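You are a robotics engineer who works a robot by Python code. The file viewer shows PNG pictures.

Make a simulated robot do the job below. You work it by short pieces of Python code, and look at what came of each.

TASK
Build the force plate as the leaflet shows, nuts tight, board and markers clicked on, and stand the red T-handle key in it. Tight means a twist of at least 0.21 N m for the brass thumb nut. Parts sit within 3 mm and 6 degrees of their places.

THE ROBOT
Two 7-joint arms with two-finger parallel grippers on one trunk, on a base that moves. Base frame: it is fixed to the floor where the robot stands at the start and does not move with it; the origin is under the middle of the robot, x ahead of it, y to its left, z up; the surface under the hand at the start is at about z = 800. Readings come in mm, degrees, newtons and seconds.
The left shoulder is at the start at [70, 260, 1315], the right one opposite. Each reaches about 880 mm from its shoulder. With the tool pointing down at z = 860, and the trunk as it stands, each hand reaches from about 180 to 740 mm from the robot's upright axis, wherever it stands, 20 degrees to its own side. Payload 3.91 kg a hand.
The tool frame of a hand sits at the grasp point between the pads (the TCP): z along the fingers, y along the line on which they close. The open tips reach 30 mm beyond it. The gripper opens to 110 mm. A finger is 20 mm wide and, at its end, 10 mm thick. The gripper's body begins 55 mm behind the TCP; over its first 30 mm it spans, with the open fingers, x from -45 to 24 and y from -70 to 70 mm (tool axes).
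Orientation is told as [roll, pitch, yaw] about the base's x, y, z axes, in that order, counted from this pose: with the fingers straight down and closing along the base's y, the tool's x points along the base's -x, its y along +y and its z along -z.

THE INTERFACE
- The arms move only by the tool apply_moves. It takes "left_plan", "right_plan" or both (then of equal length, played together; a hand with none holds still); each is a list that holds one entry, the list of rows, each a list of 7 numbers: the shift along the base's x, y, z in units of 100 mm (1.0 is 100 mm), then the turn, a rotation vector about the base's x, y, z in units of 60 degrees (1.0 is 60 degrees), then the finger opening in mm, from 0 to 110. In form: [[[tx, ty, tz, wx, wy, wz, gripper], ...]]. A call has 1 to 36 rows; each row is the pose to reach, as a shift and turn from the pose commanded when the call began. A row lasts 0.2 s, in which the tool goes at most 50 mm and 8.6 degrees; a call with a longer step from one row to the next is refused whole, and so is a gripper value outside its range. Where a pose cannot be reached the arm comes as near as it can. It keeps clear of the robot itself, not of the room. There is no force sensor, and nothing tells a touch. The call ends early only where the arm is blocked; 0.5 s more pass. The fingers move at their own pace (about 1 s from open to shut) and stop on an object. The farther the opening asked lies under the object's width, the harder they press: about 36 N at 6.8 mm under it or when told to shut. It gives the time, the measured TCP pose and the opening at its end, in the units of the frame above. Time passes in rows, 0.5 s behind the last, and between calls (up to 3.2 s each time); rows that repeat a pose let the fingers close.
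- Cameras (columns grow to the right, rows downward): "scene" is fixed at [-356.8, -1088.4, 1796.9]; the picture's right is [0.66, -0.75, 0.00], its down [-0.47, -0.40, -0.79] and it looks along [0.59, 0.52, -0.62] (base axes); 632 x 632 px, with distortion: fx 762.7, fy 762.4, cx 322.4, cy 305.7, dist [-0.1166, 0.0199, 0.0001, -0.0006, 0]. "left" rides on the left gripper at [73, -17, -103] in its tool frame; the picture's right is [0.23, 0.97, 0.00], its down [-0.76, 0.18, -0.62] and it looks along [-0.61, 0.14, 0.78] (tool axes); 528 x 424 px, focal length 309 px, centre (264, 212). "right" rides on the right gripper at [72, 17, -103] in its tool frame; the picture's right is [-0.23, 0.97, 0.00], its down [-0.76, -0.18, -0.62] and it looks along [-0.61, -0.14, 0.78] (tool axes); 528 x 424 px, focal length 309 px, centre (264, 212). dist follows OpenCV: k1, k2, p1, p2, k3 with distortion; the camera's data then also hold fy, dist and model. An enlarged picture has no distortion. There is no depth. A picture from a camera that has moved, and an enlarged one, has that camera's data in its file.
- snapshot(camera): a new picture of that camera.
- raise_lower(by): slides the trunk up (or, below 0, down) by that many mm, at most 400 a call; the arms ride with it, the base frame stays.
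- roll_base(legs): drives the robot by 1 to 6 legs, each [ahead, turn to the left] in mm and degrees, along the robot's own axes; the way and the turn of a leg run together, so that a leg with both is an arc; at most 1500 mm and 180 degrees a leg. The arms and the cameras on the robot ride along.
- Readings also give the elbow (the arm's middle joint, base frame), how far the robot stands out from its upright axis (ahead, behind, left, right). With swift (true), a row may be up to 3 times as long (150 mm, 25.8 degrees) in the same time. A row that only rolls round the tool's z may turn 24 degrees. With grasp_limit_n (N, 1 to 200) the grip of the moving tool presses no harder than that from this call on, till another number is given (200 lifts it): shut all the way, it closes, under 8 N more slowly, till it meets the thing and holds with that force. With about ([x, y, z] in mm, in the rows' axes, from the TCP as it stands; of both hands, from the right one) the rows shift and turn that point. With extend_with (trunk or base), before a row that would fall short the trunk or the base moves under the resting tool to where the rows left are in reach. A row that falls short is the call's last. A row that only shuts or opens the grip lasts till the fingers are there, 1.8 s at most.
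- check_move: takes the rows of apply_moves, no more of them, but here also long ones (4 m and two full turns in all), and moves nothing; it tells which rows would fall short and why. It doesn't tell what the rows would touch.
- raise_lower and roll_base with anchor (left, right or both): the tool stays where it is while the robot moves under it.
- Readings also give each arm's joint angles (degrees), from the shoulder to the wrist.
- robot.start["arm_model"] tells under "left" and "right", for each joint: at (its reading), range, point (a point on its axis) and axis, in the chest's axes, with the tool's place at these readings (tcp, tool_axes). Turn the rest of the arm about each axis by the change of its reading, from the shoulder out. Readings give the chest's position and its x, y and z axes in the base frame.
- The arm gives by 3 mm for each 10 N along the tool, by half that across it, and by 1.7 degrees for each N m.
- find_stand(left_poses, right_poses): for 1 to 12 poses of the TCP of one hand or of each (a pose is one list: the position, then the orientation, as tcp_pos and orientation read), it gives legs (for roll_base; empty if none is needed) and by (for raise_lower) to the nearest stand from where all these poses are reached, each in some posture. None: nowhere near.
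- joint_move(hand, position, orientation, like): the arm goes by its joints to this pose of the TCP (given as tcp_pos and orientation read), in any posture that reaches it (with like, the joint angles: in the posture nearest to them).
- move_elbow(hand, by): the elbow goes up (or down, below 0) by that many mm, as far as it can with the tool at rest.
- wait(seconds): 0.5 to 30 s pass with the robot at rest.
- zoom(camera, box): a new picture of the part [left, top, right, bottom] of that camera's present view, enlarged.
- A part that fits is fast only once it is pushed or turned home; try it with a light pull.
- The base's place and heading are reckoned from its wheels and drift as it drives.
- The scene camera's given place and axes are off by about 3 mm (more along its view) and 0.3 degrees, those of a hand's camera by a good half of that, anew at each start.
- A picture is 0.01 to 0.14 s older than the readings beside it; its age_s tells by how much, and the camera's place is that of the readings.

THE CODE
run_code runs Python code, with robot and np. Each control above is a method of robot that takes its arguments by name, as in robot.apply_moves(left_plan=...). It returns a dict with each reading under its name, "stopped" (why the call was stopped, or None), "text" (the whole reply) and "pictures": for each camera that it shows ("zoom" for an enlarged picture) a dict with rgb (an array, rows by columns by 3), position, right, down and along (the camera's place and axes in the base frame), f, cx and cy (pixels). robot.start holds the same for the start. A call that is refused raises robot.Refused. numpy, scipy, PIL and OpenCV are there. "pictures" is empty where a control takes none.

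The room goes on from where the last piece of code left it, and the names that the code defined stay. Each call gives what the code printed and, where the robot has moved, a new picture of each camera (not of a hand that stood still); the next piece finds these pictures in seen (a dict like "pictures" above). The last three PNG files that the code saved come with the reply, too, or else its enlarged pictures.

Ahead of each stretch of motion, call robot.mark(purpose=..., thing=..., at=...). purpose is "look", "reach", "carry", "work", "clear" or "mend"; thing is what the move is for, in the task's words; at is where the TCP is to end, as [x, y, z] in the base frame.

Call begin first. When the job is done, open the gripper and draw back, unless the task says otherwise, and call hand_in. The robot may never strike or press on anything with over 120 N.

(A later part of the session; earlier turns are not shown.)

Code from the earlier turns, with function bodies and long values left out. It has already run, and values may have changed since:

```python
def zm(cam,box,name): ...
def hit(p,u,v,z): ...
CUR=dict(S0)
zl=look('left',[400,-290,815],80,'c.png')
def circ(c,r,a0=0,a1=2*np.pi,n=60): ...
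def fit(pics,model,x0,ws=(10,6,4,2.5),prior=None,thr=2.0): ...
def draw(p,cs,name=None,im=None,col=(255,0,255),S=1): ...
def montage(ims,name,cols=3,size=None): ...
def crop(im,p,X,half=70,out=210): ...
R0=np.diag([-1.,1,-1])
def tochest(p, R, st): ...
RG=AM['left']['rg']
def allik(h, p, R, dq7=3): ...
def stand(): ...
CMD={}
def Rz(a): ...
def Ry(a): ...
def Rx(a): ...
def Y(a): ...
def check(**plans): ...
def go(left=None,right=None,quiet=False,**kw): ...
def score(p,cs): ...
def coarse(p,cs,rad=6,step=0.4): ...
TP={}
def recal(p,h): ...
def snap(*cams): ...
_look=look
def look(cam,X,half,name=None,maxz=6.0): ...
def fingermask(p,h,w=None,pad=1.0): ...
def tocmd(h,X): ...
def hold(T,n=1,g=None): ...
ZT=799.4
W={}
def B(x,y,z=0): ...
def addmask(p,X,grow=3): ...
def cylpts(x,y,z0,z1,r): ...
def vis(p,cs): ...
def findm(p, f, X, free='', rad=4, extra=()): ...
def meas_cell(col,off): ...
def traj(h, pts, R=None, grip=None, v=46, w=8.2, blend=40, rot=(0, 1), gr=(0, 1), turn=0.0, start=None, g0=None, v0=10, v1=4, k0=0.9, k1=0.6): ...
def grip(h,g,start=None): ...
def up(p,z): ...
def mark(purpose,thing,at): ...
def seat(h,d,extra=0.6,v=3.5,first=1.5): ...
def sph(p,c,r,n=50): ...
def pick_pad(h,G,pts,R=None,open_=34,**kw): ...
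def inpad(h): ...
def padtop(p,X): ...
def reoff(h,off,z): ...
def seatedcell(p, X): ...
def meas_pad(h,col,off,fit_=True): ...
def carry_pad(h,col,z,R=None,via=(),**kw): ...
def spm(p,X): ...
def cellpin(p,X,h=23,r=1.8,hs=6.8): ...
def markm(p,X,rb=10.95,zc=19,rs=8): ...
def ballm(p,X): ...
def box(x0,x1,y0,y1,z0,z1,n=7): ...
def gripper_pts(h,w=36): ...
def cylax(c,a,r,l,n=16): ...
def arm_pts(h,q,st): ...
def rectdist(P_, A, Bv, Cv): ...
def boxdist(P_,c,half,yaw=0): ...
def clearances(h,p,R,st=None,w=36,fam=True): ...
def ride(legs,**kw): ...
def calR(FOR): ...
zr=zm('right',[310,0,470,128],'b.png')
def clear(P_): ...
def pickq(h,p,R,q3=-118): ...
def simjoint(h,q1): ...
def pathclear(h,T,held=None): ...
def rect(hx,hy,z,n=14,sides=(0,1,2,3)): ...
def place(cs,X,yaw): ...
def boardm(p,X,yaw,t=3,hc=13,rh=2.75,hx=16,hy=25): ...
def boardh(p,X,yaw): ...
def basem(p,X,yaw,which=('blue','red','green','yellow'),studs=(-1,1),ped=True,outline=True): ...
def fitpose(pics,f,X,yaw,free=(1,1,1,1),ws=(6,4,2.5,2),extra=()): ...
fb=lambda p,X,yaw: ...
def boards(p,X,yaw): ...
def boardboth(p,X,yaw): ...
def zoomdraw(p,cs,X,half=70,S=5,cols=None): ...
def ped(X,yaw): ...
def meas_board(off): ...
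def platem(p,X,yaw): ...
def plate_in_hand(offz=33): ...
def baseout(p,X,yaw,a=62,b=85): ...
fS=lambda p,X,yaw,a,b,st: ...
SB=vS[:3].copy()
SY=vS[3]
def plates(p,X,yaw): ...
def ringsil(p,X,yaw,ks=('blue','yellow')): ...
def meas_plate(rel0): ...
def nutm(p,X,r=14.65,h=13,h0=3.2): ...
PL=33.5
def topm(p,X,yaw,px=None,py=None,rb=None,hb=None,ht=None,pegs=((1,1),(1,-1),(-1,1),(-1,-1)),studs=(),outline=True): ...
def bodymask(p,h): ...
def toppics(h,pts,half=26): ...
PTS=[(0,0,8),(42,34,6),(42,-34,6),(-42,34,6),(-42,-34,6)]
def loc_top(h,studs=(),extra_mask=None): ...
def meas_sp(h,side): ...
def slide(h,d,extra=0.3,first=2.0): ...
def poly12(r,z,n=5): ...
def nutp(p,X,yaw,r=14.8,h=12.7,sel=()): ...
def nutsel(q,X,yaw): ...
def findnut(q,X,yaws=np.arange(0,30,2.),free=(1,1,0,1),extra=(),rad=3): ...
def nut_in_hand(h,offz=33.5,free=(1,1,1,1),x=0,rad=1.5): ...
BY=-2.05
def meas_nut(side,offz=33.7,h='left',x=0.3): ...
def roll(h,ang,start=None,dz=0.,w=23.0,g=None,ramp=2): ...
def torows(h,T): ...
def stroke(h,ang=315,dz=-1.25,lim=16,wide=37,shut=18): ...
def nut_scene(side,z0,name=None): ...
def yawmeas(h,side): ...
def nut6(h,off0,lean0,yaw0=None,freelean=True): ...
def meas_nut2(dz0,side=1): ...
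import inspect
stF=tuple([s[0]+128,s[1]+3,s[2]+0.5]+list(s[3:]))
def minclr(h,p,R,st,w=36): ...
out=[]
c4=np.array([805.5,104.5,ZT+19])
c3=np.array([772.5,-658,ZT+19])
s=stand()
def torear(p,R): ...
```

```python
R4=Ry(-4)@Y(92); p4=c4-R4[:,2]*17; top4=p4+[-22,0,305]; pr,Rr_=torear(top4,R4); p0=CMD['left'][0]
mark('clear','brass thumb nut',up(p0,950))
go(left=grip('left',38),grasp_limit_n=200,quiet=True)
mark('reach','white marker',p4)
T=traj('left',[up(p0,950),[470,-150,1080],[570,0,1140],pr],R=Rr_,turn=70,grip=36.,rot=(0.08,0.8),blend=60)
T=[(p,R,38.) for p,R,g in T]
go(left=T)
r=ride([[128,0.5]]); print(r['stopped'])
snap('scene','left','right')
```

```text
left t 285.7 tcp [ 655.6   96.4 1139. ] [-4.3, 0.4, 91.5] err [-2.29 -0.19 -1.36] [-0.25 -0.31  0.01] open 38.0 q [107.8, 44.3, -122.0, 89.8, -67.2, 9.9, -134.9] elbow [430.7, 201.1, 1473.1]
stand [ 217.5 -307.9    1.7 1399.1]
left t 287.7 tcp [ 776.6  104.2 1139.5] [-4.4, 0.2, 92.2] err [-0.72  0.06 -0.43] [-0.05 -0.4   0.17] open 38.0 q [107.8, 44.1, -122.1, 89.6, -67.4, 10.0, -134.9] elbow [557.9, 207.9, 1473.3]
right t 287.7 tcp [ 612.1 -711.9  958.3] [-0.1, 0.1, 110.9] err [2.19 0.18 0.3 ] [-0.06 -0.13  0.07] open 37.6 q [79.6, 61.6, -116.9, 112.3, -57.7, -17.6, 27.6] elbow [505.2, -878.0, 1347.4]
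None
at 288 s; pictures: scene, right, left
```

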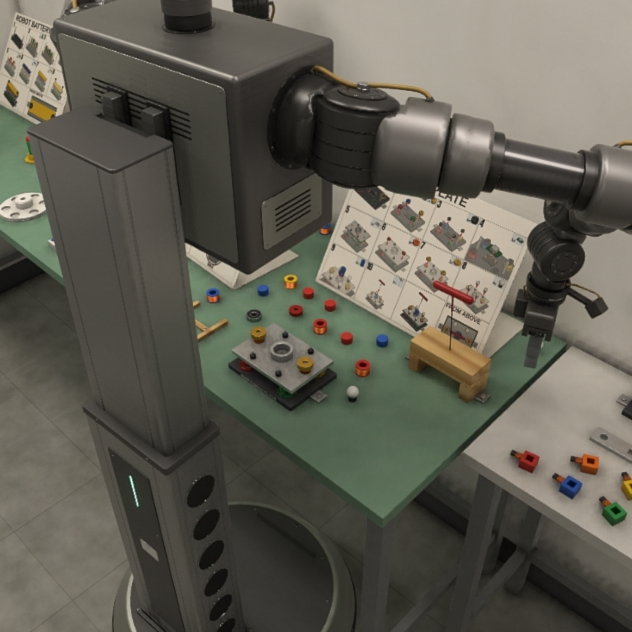

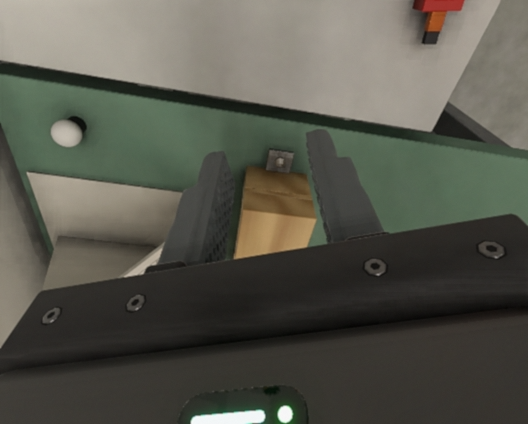

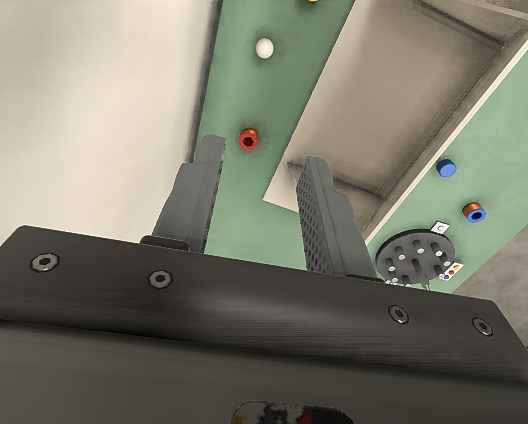

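```python
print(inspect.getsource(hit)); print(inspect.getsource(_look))
L=CUR['left'];Rr_=CUR['right']
print('m4',hit(L,(265,48),ZT+19),'m3',hit(Rr_,(66,132),ZT+19),'red coil',hit(L,(248,142),ZT+14))
zl=zm('left',[150,0,400,200],'zl.png'); recal(zl,'left')
zr=zm('right',[0,40,270,300],'zr.png'); recal(zr,'right')
print(zl['rgb'].shape,zr['rgb'].shape)
```

```text
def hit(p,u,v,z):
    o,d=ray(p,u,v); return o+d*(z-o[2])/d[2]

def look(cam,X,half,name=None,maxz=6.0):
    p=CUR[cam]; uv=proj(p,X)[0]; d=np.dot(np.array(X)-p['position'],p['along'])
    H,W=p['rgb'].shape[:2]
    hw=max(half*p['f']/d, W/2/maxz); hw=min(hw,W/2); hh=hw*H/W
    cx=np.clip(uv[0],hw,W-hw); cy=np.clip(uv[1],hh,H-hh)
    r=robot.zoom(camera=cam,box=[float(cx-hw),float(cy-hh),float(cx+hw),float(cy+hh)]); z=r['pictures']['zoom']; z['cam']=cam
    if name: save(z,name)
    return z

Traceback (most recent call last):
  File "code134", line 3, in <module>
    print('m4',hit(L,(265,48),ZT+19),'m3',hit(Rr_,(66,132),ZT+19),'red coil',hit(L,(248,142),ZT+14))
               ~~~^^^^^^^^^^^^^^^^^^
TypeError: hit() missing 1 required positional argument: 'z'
at 288 s; pictures: none, as the robot has not moved
```

```python
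L=CUR['left'];Rc_=CUR['right']
print('m4',hit(L,265,48,ZT+19),'m3',hit(Rc_,66,132,ZT+19),'red coil',hit(L,248,142,ZT+14))
zl=zm('left',[150,0,400,200],'zl.png'); recal(zl,'left')
zr=zm('right',[0,40,300,281],'zr.png'); recal(zr,'right')
print(zl['rgb'].shape,zr['rgb'].shape)
```

```text
m4 [799.63 105.24 818.4 ] m3 [ 773.04 -655.38  818.4 ] red coil [790.48 235.07 813.4 ]
(424, 528, 3) (424, 528, 3)
at 288 s; pictures: zl.png, zr.png
```

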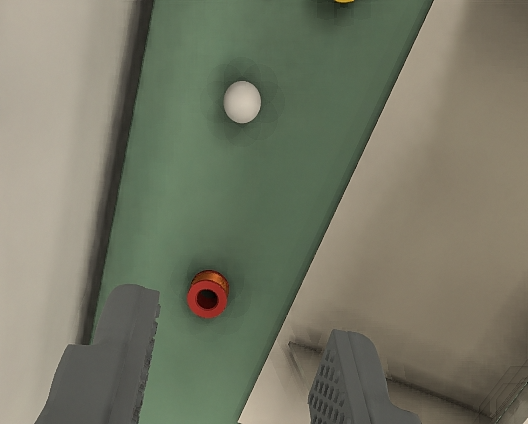

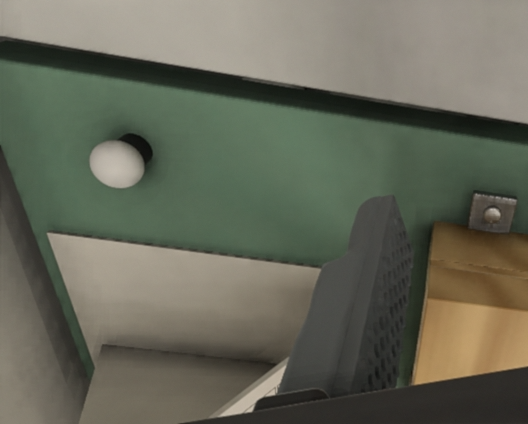

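```python
for nm,pts in dict(edge=[(153,5),(131,130),(112,240),(96,335)],foot=[(432,2),(340,205),(241,420)],gap=[(140,5),(103,225)]).items(): print('L',nm,[hit(zl,u,v,ZT).round(1).tolist() for u,v in pts])
for nm,pts in dict(edge=[(1,146),(30,222),(60,300),(87,370)],foot=[(48,233),(200,252),(320,266),(92,360)],gusset=[(104,346),(280,363)],side=[(0,57),(300,105),(525,140)]).items(): print('R',nm,[hit(zr,u,v,ZT).round(1).tolist() for u,v in pts])
ims=[]
q=look('left',[799.6,105.2,ZT+19],25); X4,e,i=findm(q,ballm,[799.6,105.2,ZT]); print(X4,e); ims.append(i)
X4z,e,i=findm(q,ballm,X4,'z'); print(X4z,e)
q=look('right',[773,-655,ZT+15],25); X3,e,i=findm(q,markm,[773,-655.4,ZT]); print(X3,e); ims.append(i)
X3z,e,i=findm(q,markm,X3,'z'); print(X3z,e)
montage(ims,'m.png',cols=2)
```

```text
L edge [[862.8, 75.5, 799.4], [864.1, 144.0, 799.4], [865.2, 218.0, 799.4], [866.2, 295.8, 799.4]]
L foot [[712.2, 31.8, 799.4], [721.8, 149.8, 799.4], [738.1, 337.3, 799.4]]
L gap [[870.0, 77.5, 799.4], [872.9, 209.4, 799.4]]
R edge [[839.9, -646.4, 799.4], [841.2, -602.1, 799.4], [842.7, -546.5, 799.4], [844.3, -484.6, 799.4]]
R foot [[833.7, -596.0, 799.4], [751.3, -594.3, 799.4], [683.1, -593.6, 799.4], [838.1, -495.1, 799.4]]
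R gusset [[826.5, -509.7, 799.4], [712.5, -509.1, 799.4]]
R side [[823.8, -691.0, 799.4], [689.7, -687.2, 799.4], [579.3, -684.6, 799.4]]
[800.   105.83 799.4 ] (0.1, 51)
[799.98 105.76 799.78] (0.09, 49)
[ 772.68 -654.23  799.4 ] (0.39, 51)
[ 772.08 -654.74  800.43] (0.15, 52)
at 288 s; pictures: m.png
```

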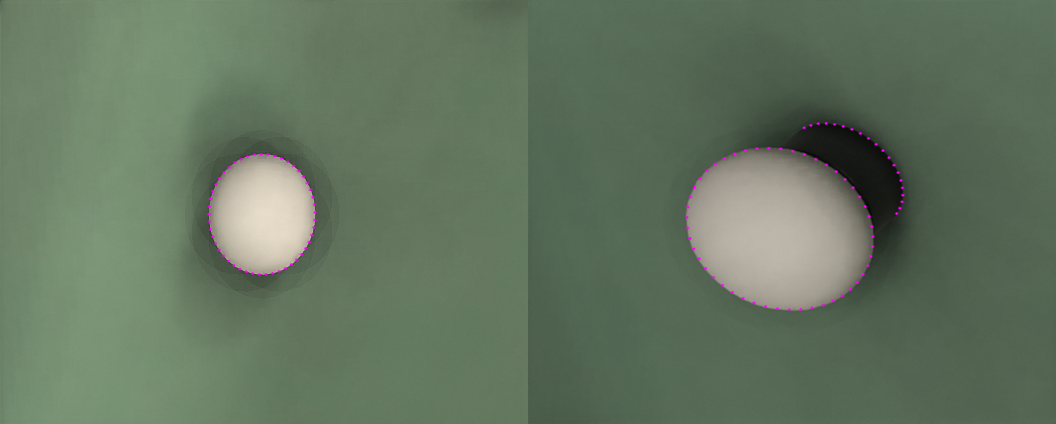

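```python
zs=zm('scene',[432,432,632,632],'zs.png')
zs2=zm('scene',[482,260,632,410],'zs2.png')
print(zs['rgb'].shape)
```

```text
(632, 632, 3)
at 288 s; pictures: zs.png, zs2.png
```

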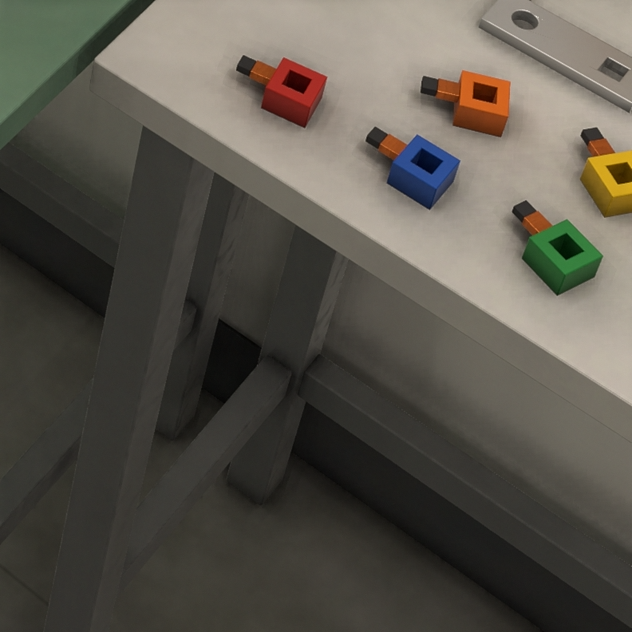

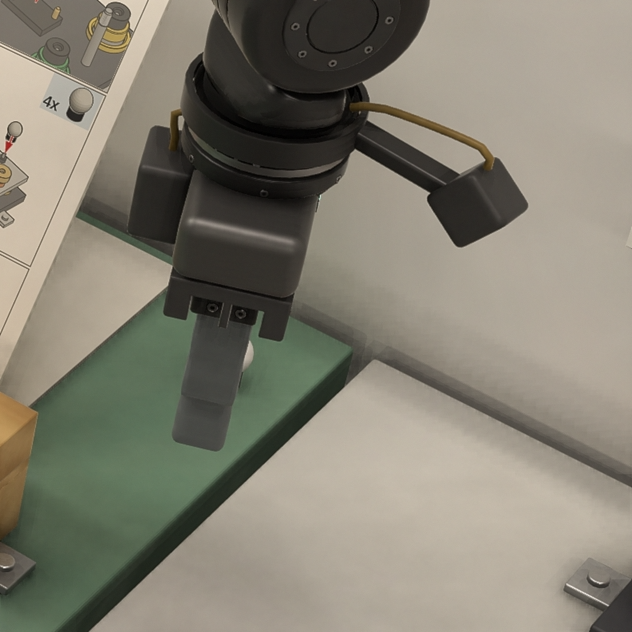

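```python
print('skirting foot',[hit(zs,u,v,0).round().tolist() for u,v in[(0,241),(100,311),(297,452),(420,543),(540,630)]])
print('table edge',[hit(zs2,u,v,ZT).round(1).tolist() for u,v in[(80,213),(165,256),(300,320),(350,347)]], 'white',[hit(zs2,u,v,ZT).round(1).tolist() for u,v in[(374,360),(631,487)]])
print('m3 scene', hit(zs2,238,354,ZT+19))
```

```text
skirting foot [[857.0, -446.0, 0.0], [853.0, -561.0, 0.0], [844.0, -771.0, 0.0], [835.0, -891.0, 0.0], [830.0, -1001.0, 0.0]]
table edge [[842.6, -549.2, 799.4], [840.1, -600.2, 799.4], [839.3, -676.2, 799.4], [836.7, -704.5, 799.4]] white [[835.4, -717.9, 799.4], [830.7, -850.0, 799.4]]
m3 scene [ 773.74 -673.45  818.4 ]
at 288 s; pictures: none, as the robot has not moved
```

```python
W['m4']=np.array([800.0,105.8,ZT]); W['m3']=np.array([772.3,-654.5,ZT])
DG=19.
R4=Ry(-4)@Y(92); p4=W['m4']+[0,0,19]-R4[:,2]*DG
R3=Ry(-5)@Rx(8)@Y(100); p3=W['m3']+[0,0,19]-R3[:,2]*DG
hl=tocmd('left',p4-R4[:,2]*16); hr=tocmd('right',p3-R3[:,2]*16)
TL=traj('left',[hl+[-12,0,120],hl],R=R4,v1=5)
TR=traj('right',[hr+[-25,-32,85],hr-R3[:,2]*35,hr],R=R3,v1=5,rot=(0,0.7))
SH=np.array([-5.,1,0]); print(len(TL),pathclear('left',TL)); clearances('left',p4,R4)
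SH=np.array([0.,3,0]); print(len(TR),pathclear('right',TR)); clearances('right',p3,R3)
print(check(left=TL)); print(check(right=TR))
```

```text
10 {'motor': 32, 'force': 178, 'wall': 15, 'key': 547, 'stand': 527, 'table': 21}
  gripper {'wall': 14, 'table': 6}
   [  73.   24. -142.   48.  -29.   18. -135.] 5 {'motor': 35, 'wall': 29}
   [  67.   26. -119.   43.  -44.   10. -153.] 19 {'motor': 41, 'wall': 33}
   [ 36.  18.  -0.  41. -46. -68. 125.] 37 {'motor': -1, 'wall': 31}
8 {'motor': 557, 'force': 31, 'wall': 12, 'key': 65, 'stand': 83, 'table': 19}
  gripper {'force': 32, 'wall': 10, 'stand': 79, 'table': 3}
   [  76.   31. -141.   67.  -21.    9.   39.] 5 {'force': 28, 'wall': 28}
   [  64.   38. -108.   64.  -42.    0.   19.] 38 {'force': 28, 'wall': 29}
   [  62.   38. -105.   63.  -44.   -1.   17.] 39 {'force': 28, 'wall': 30}
   [ 29.  21.  -1.  53. -70. -60. -39.] 13 {'force': 36, 'wall': 31}
every row is in reach
every row is in reach
at 288 s; pictures: scene
```

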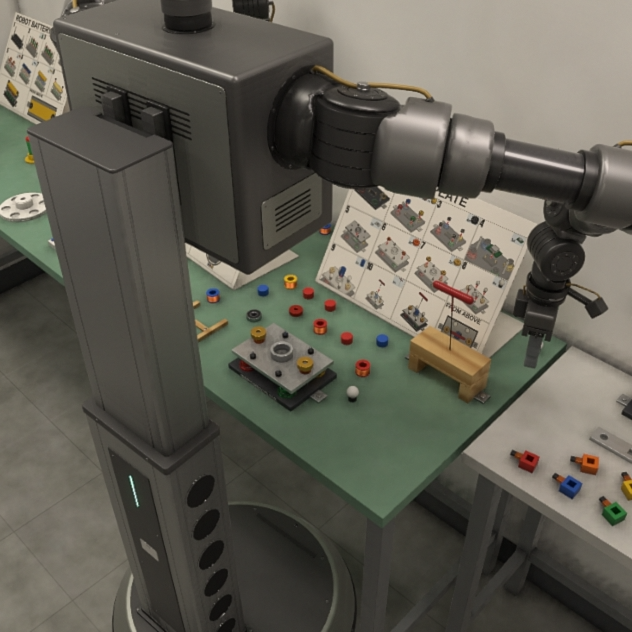

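```python
mark('reach','white markers',p4)
TR=[TR[0]]*0+TR
go(left=TL,right=TR)
snap('scene','left','right')
ims=[]
for h,k in(('left','m4'),('right','m3')):
    q=fingermask(look(h,W[k]+[0,0,15],28),h); X,e,i=findm(q,markm,W[k],rad=4); Xz,e2,i2=findm(q,markm,X,'z',rad=0); print(h,X,e,Xz,e2); ims+=[i,i2]; W[k+'n']=Xz
    t,R=TP[h]; print(' in tool',R.T@(Xz+[0,0,19]-t), 'fixed z',R.T@(X+[0,0,19]-t))
montage(ims,'m.png',cols=2)
```

```text
left t 290.0 tcp [799.9 106.  852.3] [-4.3, 0.2, 92.2] err [ 2.24 -0.08 -0.72] [-0.05 -0.3   0.21] open 38.0 q [71.4, 28.2, -125.8, 50.0, -40.6, 10.6, -146.3] elbow [598.9, 117.9, 1276.0]
right t 290.0 tcp [ 770.2 -661.1  851.9] [-6.4, -7.0, 100.9] err [ 2.29 -1.75 -0.73] [ 0.03 -0.04  0.16] open 37.6 q [66.8, 39.3, -111.6, 67.5, -41.3, 0.5, 21.5] elbow [586.9, -775.1, 1268.8]
left [802.06 106.66 799.4 ] (0.15, 68) [802.08 106.54 799.66] (0.12, 68)
 in tool [ 0.07  0.75 34.  ] fixed z [-0.05  0.79 34.25]
right [ 772.61 -654.67  799.4 ] (0.4, 44) [ 772.54 -655.18  800.24] (0.18, 58)
 in tool [-1.36  0.6  33.38] fixed z [-1.74  0.53 34.28]
at 290 s; pictures: scene, right, left, m.png
```

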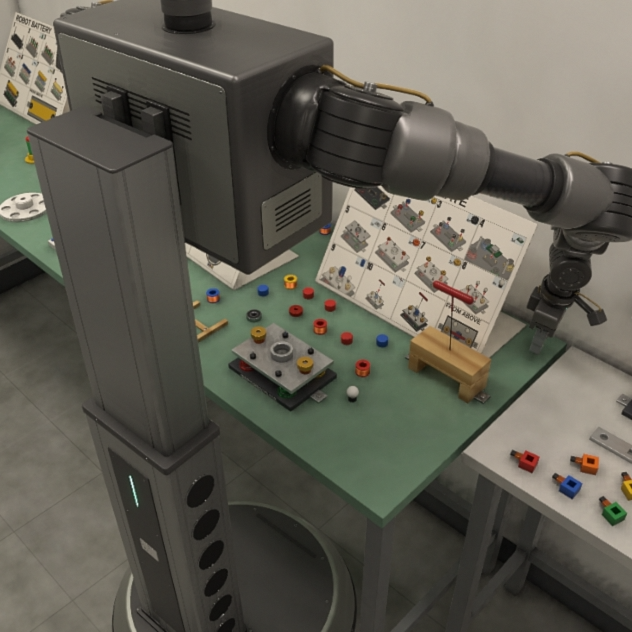

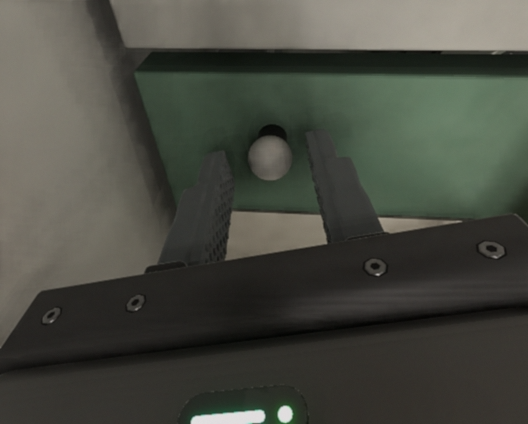

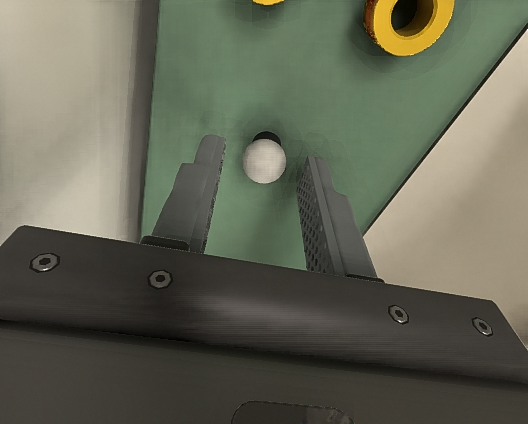

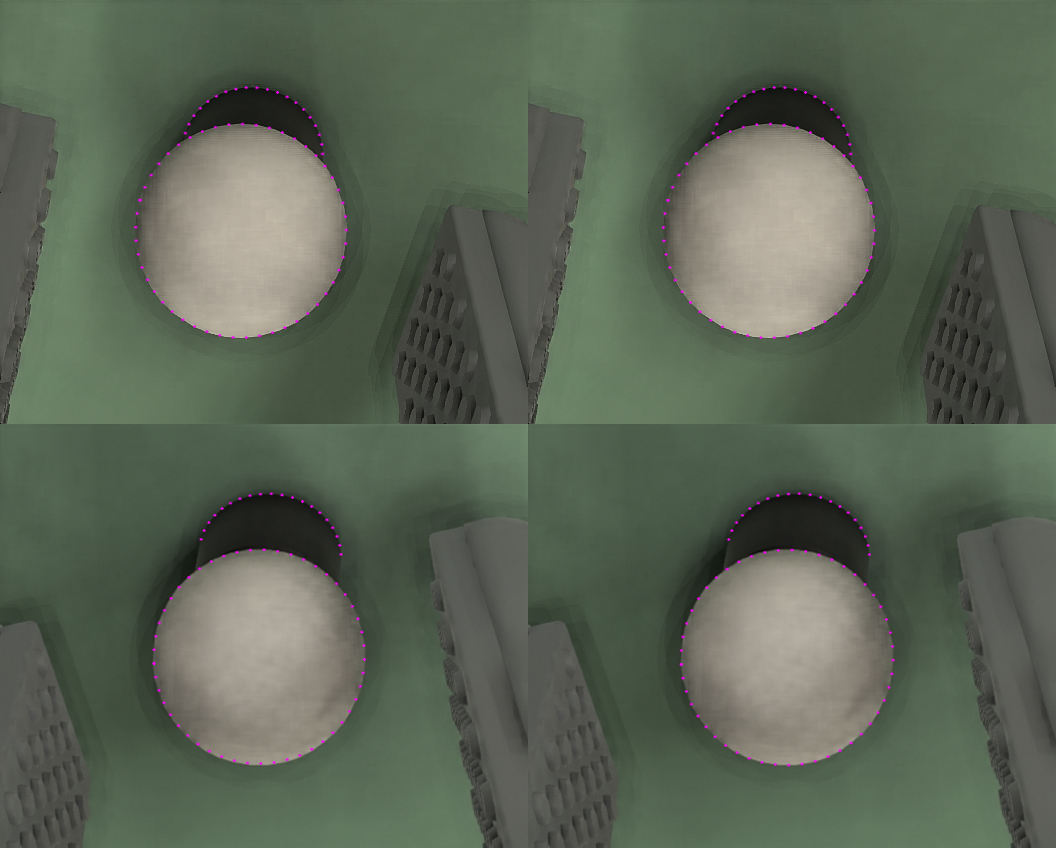

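```python
PL_={}
for h,k,R in(('left','m4',R4),('right','m3',R3)):
    tgt=tocmd(h,W[k+'n']+[0,0,19]-R[:,2]*DG); T=traj(h,[tgt],v=8,v0=6,v1=3); PL_[h]=T
n=max(len(T) for T in PL_.values())
for h in PL_: PL_[h]=hold(PL_[h],n-len(PL_[h])+1); PL_[h]+=grip(h,10,start=PL_[h][-1])
go(**PL_,grasp_limit_n=200)
def markaxis(p,c,a,rb=10.95,zc=19,rs=8):
    # c = ball centre, a = unit axis from the bottom to the ball
    b=c-a*(zc-.3); d=p['position']-b; e1=d-a*(d@a); e1/=np.linalg.norm(e1); e2=np.cross(a,e1); t=np.linspace(-1.35,1.35,30)[:,None]
    return [sph(p,c,rb,70),b+rs*(e1*np.cos(t)+e2*np.sin(t))]
def held(h,c0=None,a0=(0,0)):
    t,R=TP[h]; c0=t+R[:,2]*DG if c0 is None else c0
    q=fingermask(look(h,c0-[0,0,5],24),h,pad=0.5)
    ax=lambda v:np.array([np.sin(np.radians(v[0])),np.sin(np.radians(v[1])),np.sqrt(1-np.sin(np.radians(v[0]))**2-np.sin(np.radians(v[1]))**2)])
    v0=np.r_[c0,a0]; m=lambda p,v:markaxis(p,v[:3],ax(v[3:]))
    v,e=fit([q],m,v0,ws=(14,10,6,4,2.5,2),prior=lambda v:(v-v0)*0.03)
    print(h,'ball',v[:3],'in tool',R.T@(v[:3]-t),'lean of top x,y',v[3:],'bottom',v[:3]-ax(v[3:])*19,e)
    return v[:3],ax(v[3:]),draw(q,vis(q,m(q,v)))
snap('scene','left','right'); HM={}
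ims=[]
for h in('left','right'):
    c,a,i=held(h); t,R=TP[h]; HM[h]=(R.T@(c-t),R.T@a); ims.append(i)
montage(ims,'m.png',cols=2)
```

```text
left t 291.7 tcp [799.8 107.1 838.6] [-4.3, 0.2, 92.2] err [1.77 1.14 0.59] [-0.05 -0.3   0.21] open 19.8 q [69.3, 26.5, -126.2, 45.9, -39.3, 12.1, -146.8] elbow [599.9, 111.3, 1260.7]
right t 291.7 tcp [ 771.  -656.5  837.6] [-6.4, -6.8, 100.7] err [ 2.69 -0.38 -0.95] [-0.16 -0.07 -0.04] open 19.7 q [65.2, 37.8, -111.6, 65.2, -40.2, 0.7, 21.0] elbow [586.8, -766.3, 1256.3]
code141:14: RuntimeWarning: invalid value encountered in sqrt
  ax=lambda v:np.array([np.sin(np.radians(v[0])),np.sin(np.radians(v[1])),np.sqrt(1-np.sin(np.radians(v[0]))**2-np.sin(np.radians(v[1]))**2)])
left ball [801.   106.07 818.58] in tool [ 0.26  0.04 19.72] lean of top x,y [-0.39 -0.04] bottom [801.13 106.09 799.58] (0.1, 65)
right ball [ 771.77 -656.86  821.55] in tool [ 2.1   1.2  16.29] lean of top x,y [-4.12  3.11] bottom [ 773.13 -657.89  802.62] (0.15, 29)
at 292 s; pictures: scene, right, left, m.png
```

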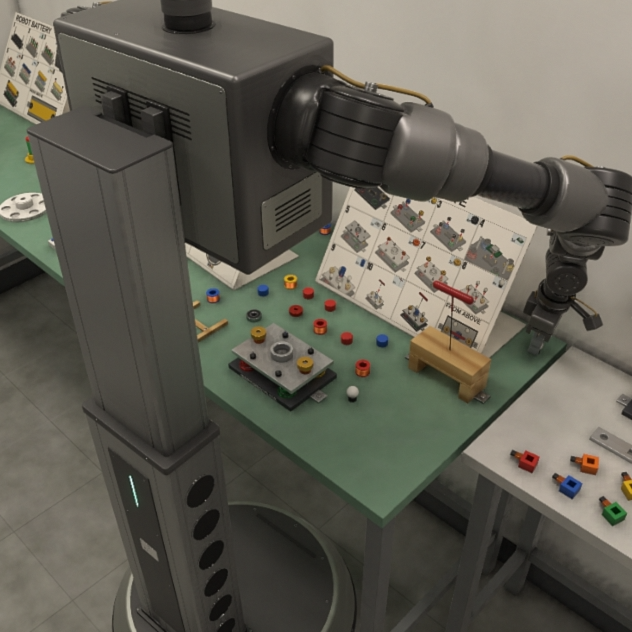

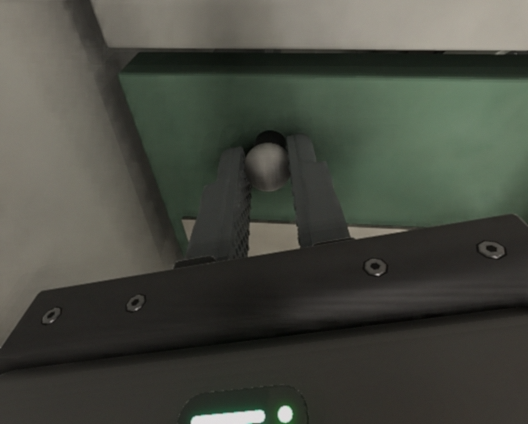

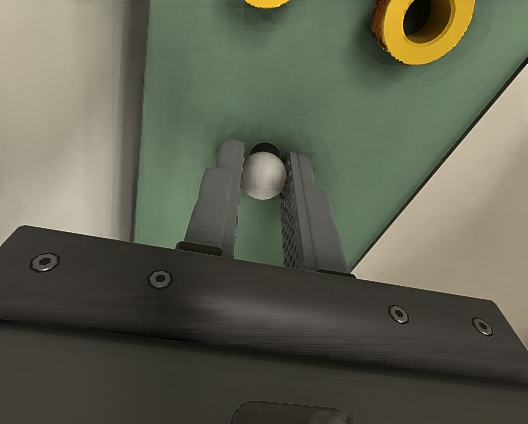

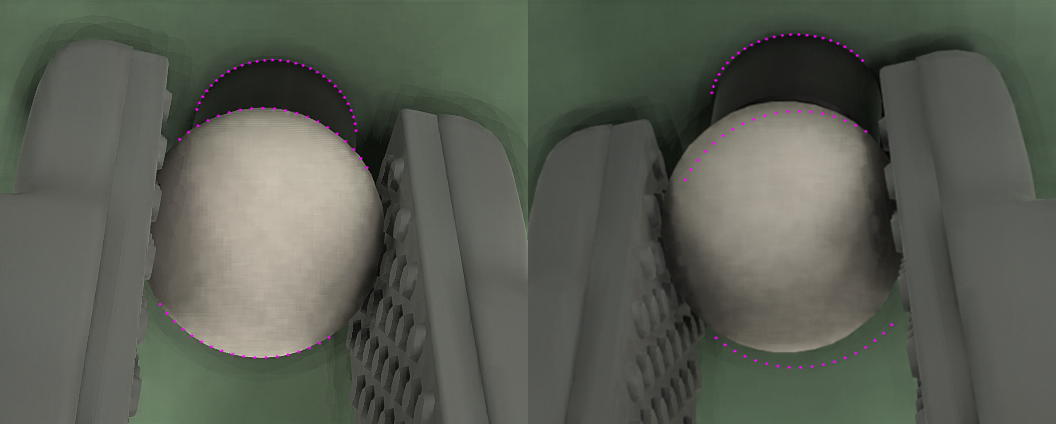

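```python
def axv(v):
    a=np.array([np.tan(np.radians(np.clip(v[0],-60,60))),np.tan(np.radians(np.clip(v[1],-60,60))),1.]); return a/np.linalg.norm(a)
def held(h,zt=None,a0=(0,0),quiet=False):
    t,R=TP[h]; zt=DG if zt is None else zt; c0=t+R[:,2]*zt
    q=fingermask(look(h,c0-[0,0,5],24),h,pad=0.5)
    b=max((score(q,[sph(q,c0+R@[a,b_,0],10.95,70)]),a,b_) for a in np.arange(-4,4.1,.25) for b_ in np.arange(-1,1.1,.5)); c0=c0+R@[b[1],b[2],0]
    c,e0=fit([q],lambda p,v:[sph(p,v,10.95,90)],c0,ws=(6,4,3),prior=lambda v:(v-c0)*0.05,thr=1.0)
    b=max((score(q,markaxis(q,c,axv((a,b_)))[1:]),a,b_) for a in np.arange(-10,10.1,1)+a0[0] for b_ in np.arange(-10,10.1,1)+a0[1])
    v0=np.r_[c,b[1:]]; m=lambda p,v:markaxis(p,v[:3],axv(v[3:]))
    v,e=fit([q],m,v0,ws=(5,4,3),prior=lambda v:(v-v0)*0.03,thr=1.0)
    if not quiet: print(h,'ball',v[:3],'in tool',R.T@(v[:3]-t),'lean of top x,y',v[3:],'bottom',v[:3]-axv(v[3:])*19,e)
    return v[:3],axv(v[3:]),draw(q,vis(q,m(q,v)))
ims=[]
for h in('left','right'):
    c,a,i=held(h); t,R=TP[h]; HM[h]=(R.T@(c-t),R.T@a); ims.append(i)
montage(ims,'m.png',cols=2)
```

```text
left ball [801.01 106.09 818.56] in tool [ 0.24  0.04 19.74] lean of top x,y [-0.33 -0.03] bottom [801.12 106.09 799.56] (0.12, 71)
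right ball [ 773.11 -655.92  818.65] in tool [ 1.78  0.05 19.4 ] lean of top x,y [-0.01 -0.49] bottom [ 773.11 -655.76  799.65] (0.09, 63)
at 292 s; pictures: m.png
```

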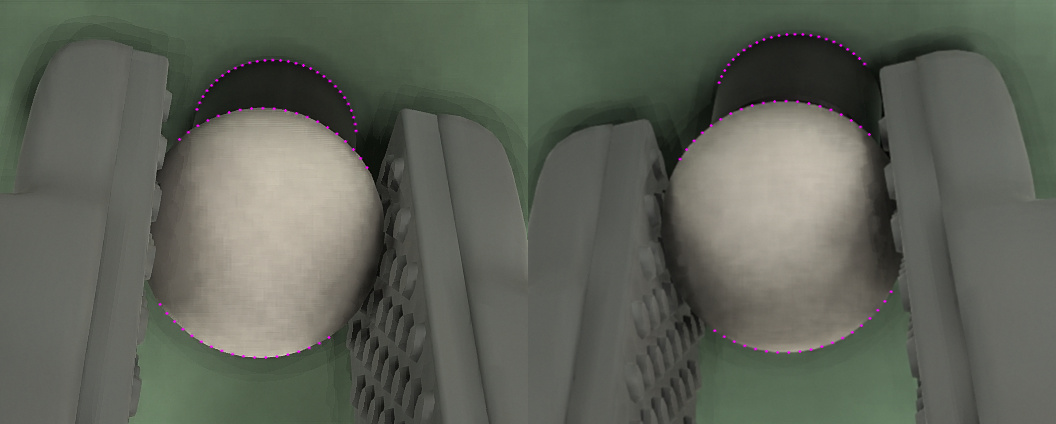

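```python
pl=CMD['left'][0]; pr=CMD['right'][0]
TL=traj('left',[pl+[-2,0,25],pl+[-14,0,130],[777,104,1140]],v1=8)
TR=traj('right',[pr+[-2,-3,22],pr+[-28,-36,95],[610,-712,958]],v1=8)
SH=np.array([-5.,1,0]); print(len(TL),pathclear('left',TL)); SH=np.array([0.,3,0]); print(len(TR),pathclear('right',TR)); SH=np.zeros(3)
PEGS={k:B(42.4*k[0],34.35*k[1],PL) for k in((1,1),(1,-1),(-1,1),(-1,-1))}
mark('carry','white markers',PEGS[1,-1]+[0,0,44])
go(left=TL,right=TR)
r=ride([[-128,-0.5]]); print(r['stopped'])
snap('scene','left','right')
ims=[]
for h in('left','right'):
    c,a,i=held(h); t,R=TP[h]; print(HM[h]); HM[h]=(R.T@(c-t),R.T@a); print(HM[h]); ims.append(i)
montage(ims,'m.png',cols=2)
```

```text
9 {'motor': 30, 'force': 178, 'wall': 16, 'key': 547, 'stand': 527, 'table': 23}
8 {'motor': 556, 'force': 31, 'wall': 14, 'key': 71, 'stand': 82, 'table': 20}
left t 294.0 tcp [ 778.3  105.2 1139.5] [-4.3, 0.2, 92.2] err [ 1.3  1.2 -0.5] [-0.05 -0.3   0.21] open 19.7 q [107.2, 44.3, -121.1, 89.4, -68.0, 9.6, -135.1] elbow [556.6, 209.7, 1471.5]
right t 294.0 tcp [ 611.6 -712.5  956.8] [-6.5, -7.1, 100.9] err [ 1.6 -0.5 -1.2] [ 0.15 -0.12  0.14] open 19.6 q [73.7, 68.9, -111.4, 112.8, -48.0, -16.0, 27.9] elbow [459.8, -905.0, 1344.7]
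stand [  94.1 -310.     1.  1401.7]
left t 296.0 tcp [ 657.5   94.  1138.5] [-4.3, 0.1, 91.4] err [ 1.1  -0.15 -0.75] [ 0.05 -0.3   0.09] open 19.7 q [107.1, 44.3, -121.0, 89.5, -68.0, 9.5, -135.1] elbow [436.2, 197.9, 1471.3]
right t 296.0 tcp [ 479.4 -721.3  955.7] [-6.4, -7.0, 100.1] err [ 0.44 -0.83 -1.15] [ 0.03 -0.04  0.05] open 19.6 q [73.6, 68.9, -111.5, 112.8, -47.9, -16.0, 27.9] elbow [328.1, -909.4, 1344.5]
None
left ball [ 658.29   93.83 1118.75] in tool [ 0.25  0.03 19.82] lean of top x,y [-0.25 -0.13] bottom [ 658.38   93.87 1099.75] (0.12, 67)
(array([ 0.24,  0.04, 19.74]), array([ 0.  , -0.07, -1.  ]))
(array([ 0.25,  0.03, 19.82]), array([ 0.  , -0.07, -1.  ]))
right ball [ 481.92 -720.17  936.78] in tool [ 1.77  0.06 19.44] lean of top x,y [ 0.01 -0.63] bottom [ 481.91 -719.96  917.78] (0.1, 65)
(array([ 1.78,  0.05, 19.4 ]), array([-0.11, -0.11, -0.99]))
(array([ 1.77,  0.06, 19.44]), array([-0.11, -0.11, -0.99]))
at 296 s; pictures: scene, right, left, m.png
```

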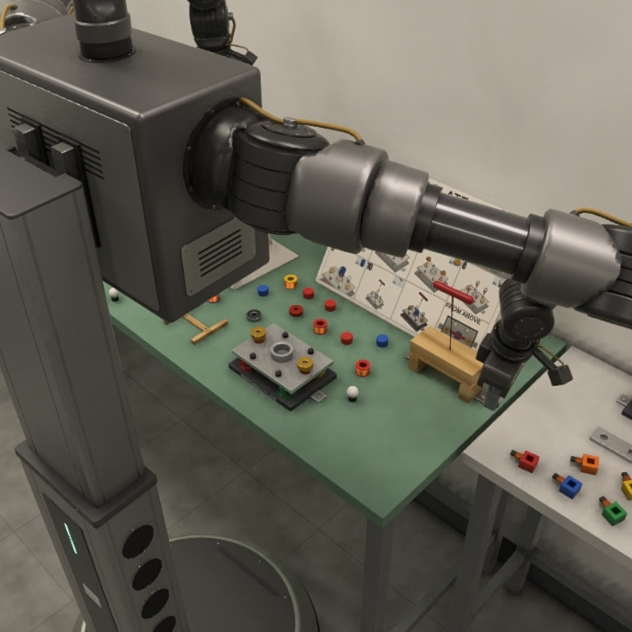

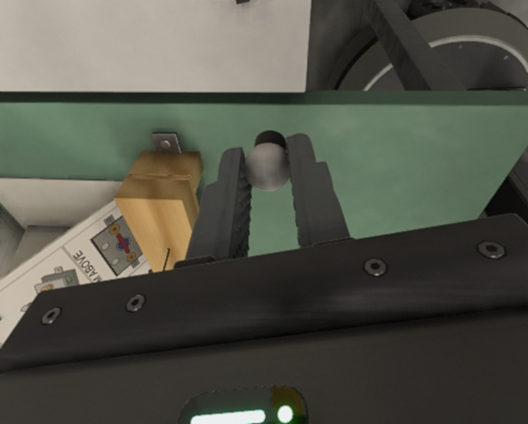

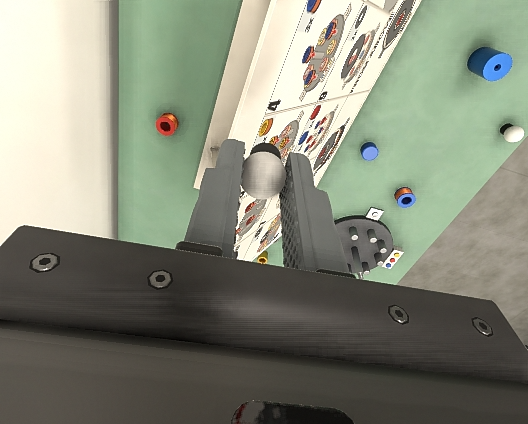

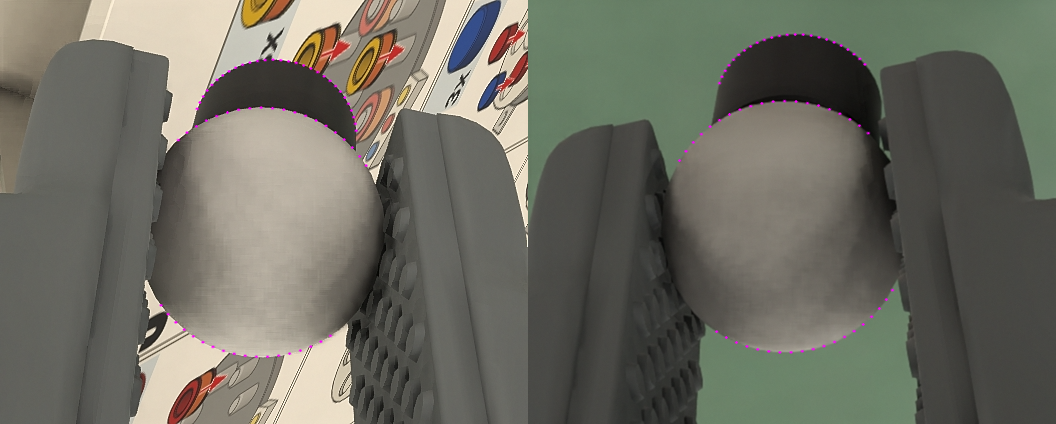

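```python
def bottom_tool(h): return HM[h][0]-HM[h][1]*19
R=CMD['right'][1]; hov=PEGS[1,-1]+[0,0,13.7+5]; tgt=hov-R@bottom_tool('right')
T=traj('right',[tgt+[0,-25,40],tgt+[0,0,12],tgt],blend=30)
print(len(T),pathclear('right',T)); print(check(right=T))
mark('carry','white marker',tgt-[0,0,12.7])
go(right=T)
snap('scene','right')
c,a,i=held('right')
t,R=TP['right']
def markmask(c,a): return np.r_[sph(CUR['right'],c,12),circ(c-a*19,9),circ(c-a*10,9)]
print(PTS)
```

```text
12 {'motor': 266, 'force': 195, 'wall': 301, 'key': 58, 'stand': 96, 'table': 69}
every row is in reach
right t 298.8 tcp [ 436.1 -360.3  901.5] [-6.4, -6.8, 100.2] err [-0.39 -0.29  0.21] [-0.16 -0.07  0.15] open 19.6 q [64.8, 11.3, -111.8, 108.9, -63.4, -37.9, 83.5] elbow [507.4, -607.3, 1227.5]
right ball [ 438.04 -359.81  882.19] in tool [ 1.68  0.05 19.65] lean of top x,y [ 0.11 -0.36] bottom [ 438.01 -359.69  863.19] (0.18, 60)
[(0, 0, 8), (42, 34, 6), (42, -34, 6), (-42, 34, 6), (-42, -34, 6)]
at 299 s; pictures: scene, right, 878_zoom.png
```

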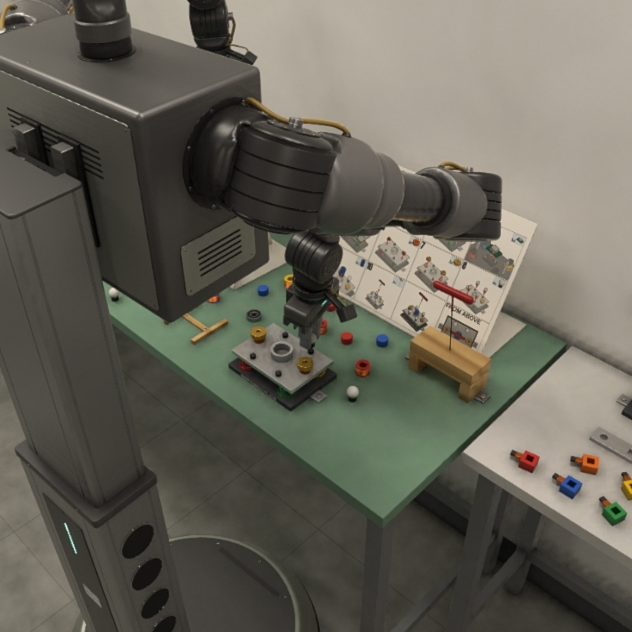

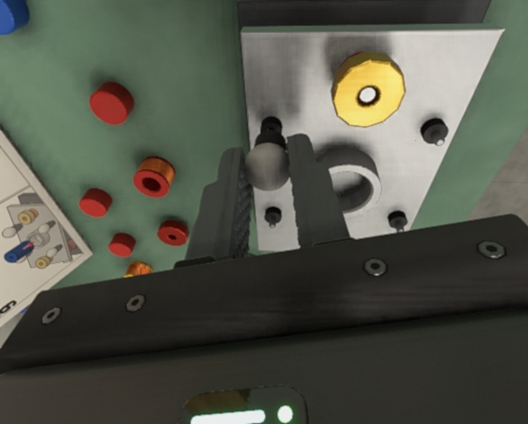

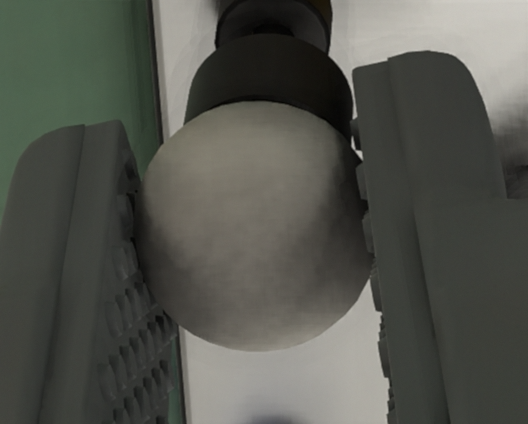

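```python
DONE=[]
def markmask(h,c,a): return np.r_[sph(CUR[h],c,11.5),circ(c-a*19,8.5),circ(c-a*10,8.5)]
def plate_pose(h,masks=(),skip=()):
    pics=toppics(h,PTS)+[bodymask(fingermask(look(h,B(0,0,PL),110),h),h)]
    for q in pics:
        for m_ in masks: addmask(q,m_,3)
        for s_ in(1,-1):
            n=B(0,62.5*s_,PL); addmask(q,cylpts(n[0],n[1],n[2],n[2]+22,16),2)
        for k in DONE:
            n=PEGS[k]; addmask(q,np.r_[sph(q,n+[0,0,25],12.5),circ(n+[0,0,6],9.5)],2)
    pegs=[k for k in PEGS if k not in skip]
    X0=B(0,0,PL); f=lambda p,X,yaw: topm(p,X,yaw,pegs=pegs)+place(rect(55.7,80.1,-0.2,n=30),X,yaw)
    X0[:2]+=coarse(pics[-1],f(pics[-1],X0,BY),4)
    vt,e,ims=fitpose(pics,f,X0,BY,ws=(10,8,6,4,2.5,2)); print('plate',vt,e); return vt,ims
def pegoff(h,k):
    c,a,i=held(h); vt,ims=plate_pose(h,[markmask(h,c,a)])
    pg=vt[:3]+Rz(vt[3])@[42.4*k[0],34.35*k[1],0]; b=c-a*19
    print('peg - marker bottom (hand cam)',pg+[0,0,6]-b)
    return pg+[0,0,6]-b,[i]+ims
d,ims=pegoff('right',(1,-1))
Xs=SB+Rz(SY)@[42.4,-34.35,PL]; zs=look('scene',Xs+[0,0,15],40)
montage(ims+[crop(zs['rgb'],zs,Xs+[0,0,15],90,424)],'m.png',cols=3)
```

```text
right ball [ 438.05 -359.81  882.2 ] in tool [ 1.68  0.05 19.65] lean of top x,y [ 0.15 -0.34] bottom [ 438.  -359.7  863.2] (0.2, 62)
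plate [ 397.59 -322.13  843.58   -1.68] (0.42, 288)
peg - marker bottom (hand cam) [  0.97   1.99 -13.61]
at 299 s; pictures: m.png
```

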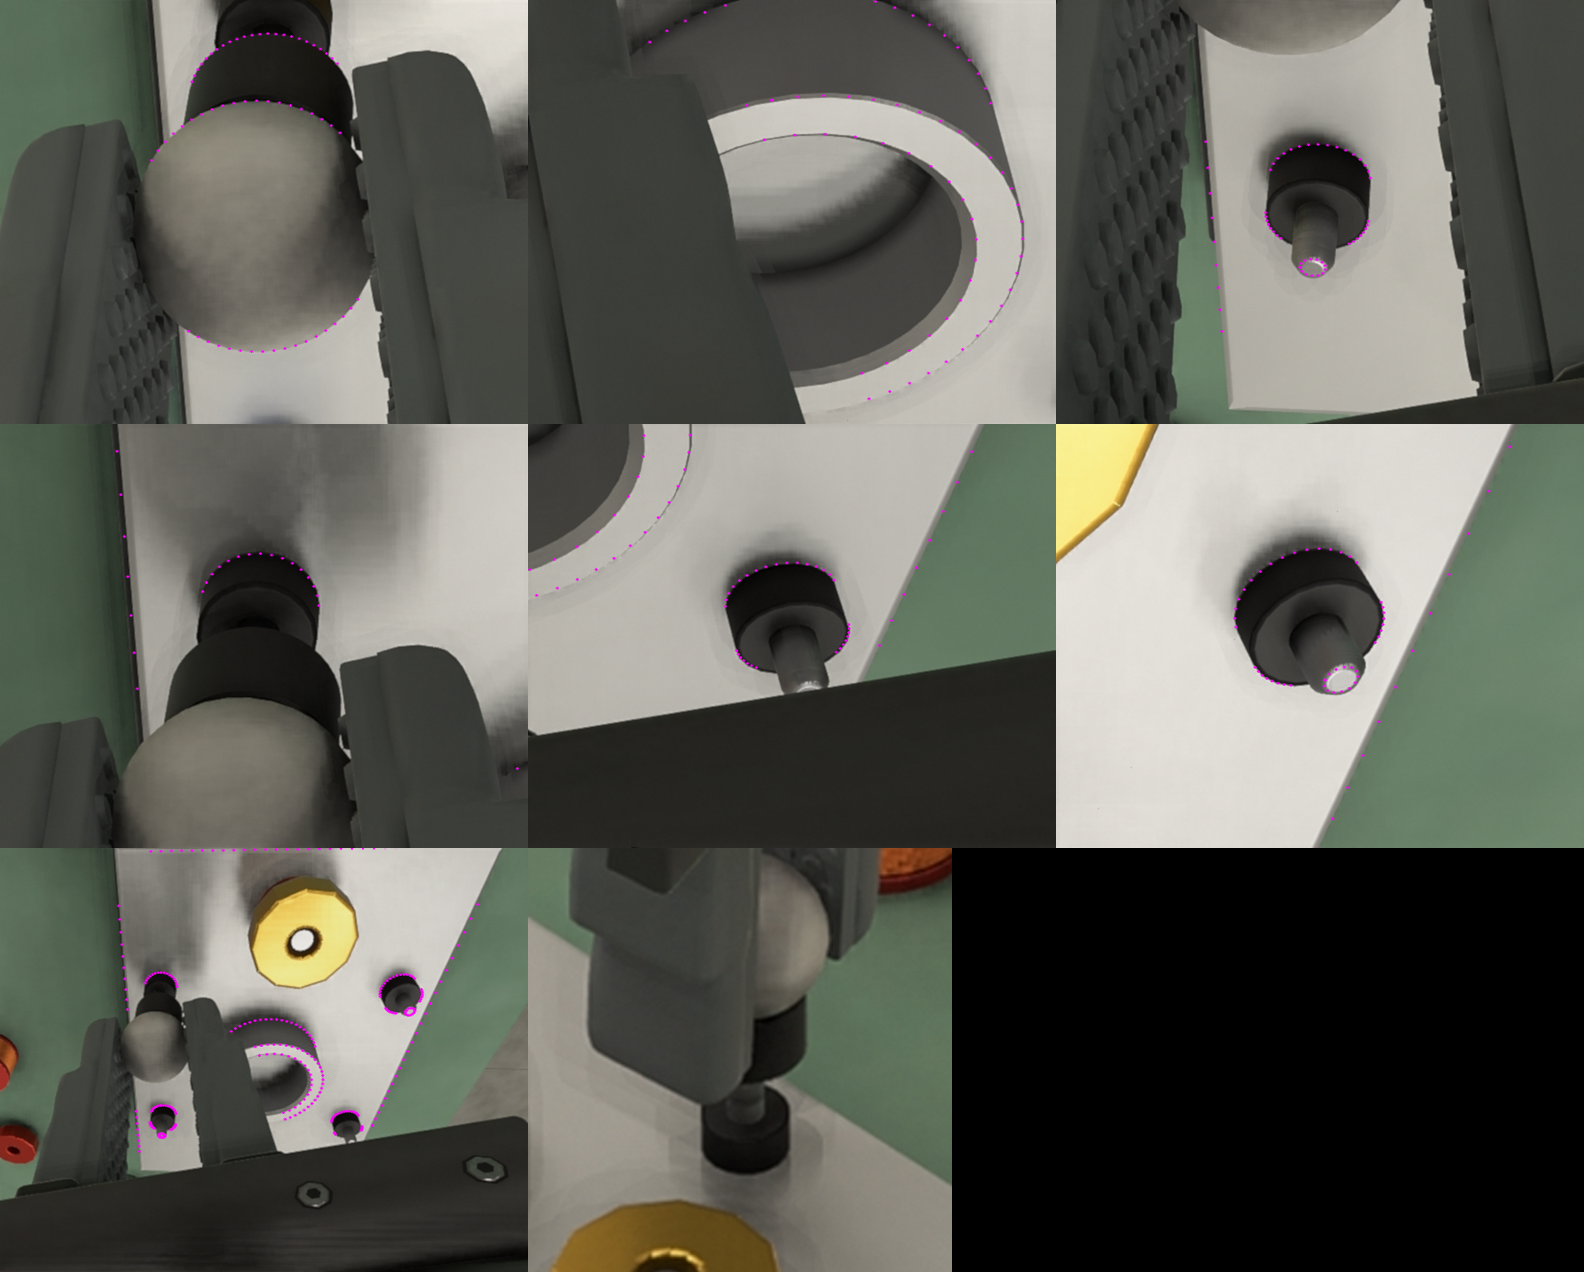

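```python
d=np.array([0.9,1.8,-13.6])
seat('right',d,extra=0.0,v=3.5,first=2.5)
snap('scene','right'); d2,ims=pegoff('right',(1,-1)); zs=look('scene',Xs+[0,0,15],40)
montage([ims[0],ims[-1],crop(zs['rgb'],zs,Xs+[0,0,15],90,424)],'m.png',cols=3)
```

```text
right t 300.1 tcp [ 437.8 -358.   888.9] [-6.5, -6.8, 100.2] err [0.41 0.21 1.21] [-0.15 -0.17  0.13] open 19.6 q [63.3, 11.4, -112.1, 106.5, -61.4, -38.3, 80.4] elbow [497.7, -608.5, 1221.2]
right ball [ 439.21 -357.15  869.46] in tool [ 1.66  0.06 19.68] lean of top x,y [-3.48  9.05] bottom [ 440.35 -360.13  850.74] (0.19, 58)
plate [ 398.01 -320.55  843.39   -1.73] (0.38, 232)
peg - marker bottom (hand cam) [-0.99  3.96 -1.34]
at 300 s; pictures: scene, right, m.png
```

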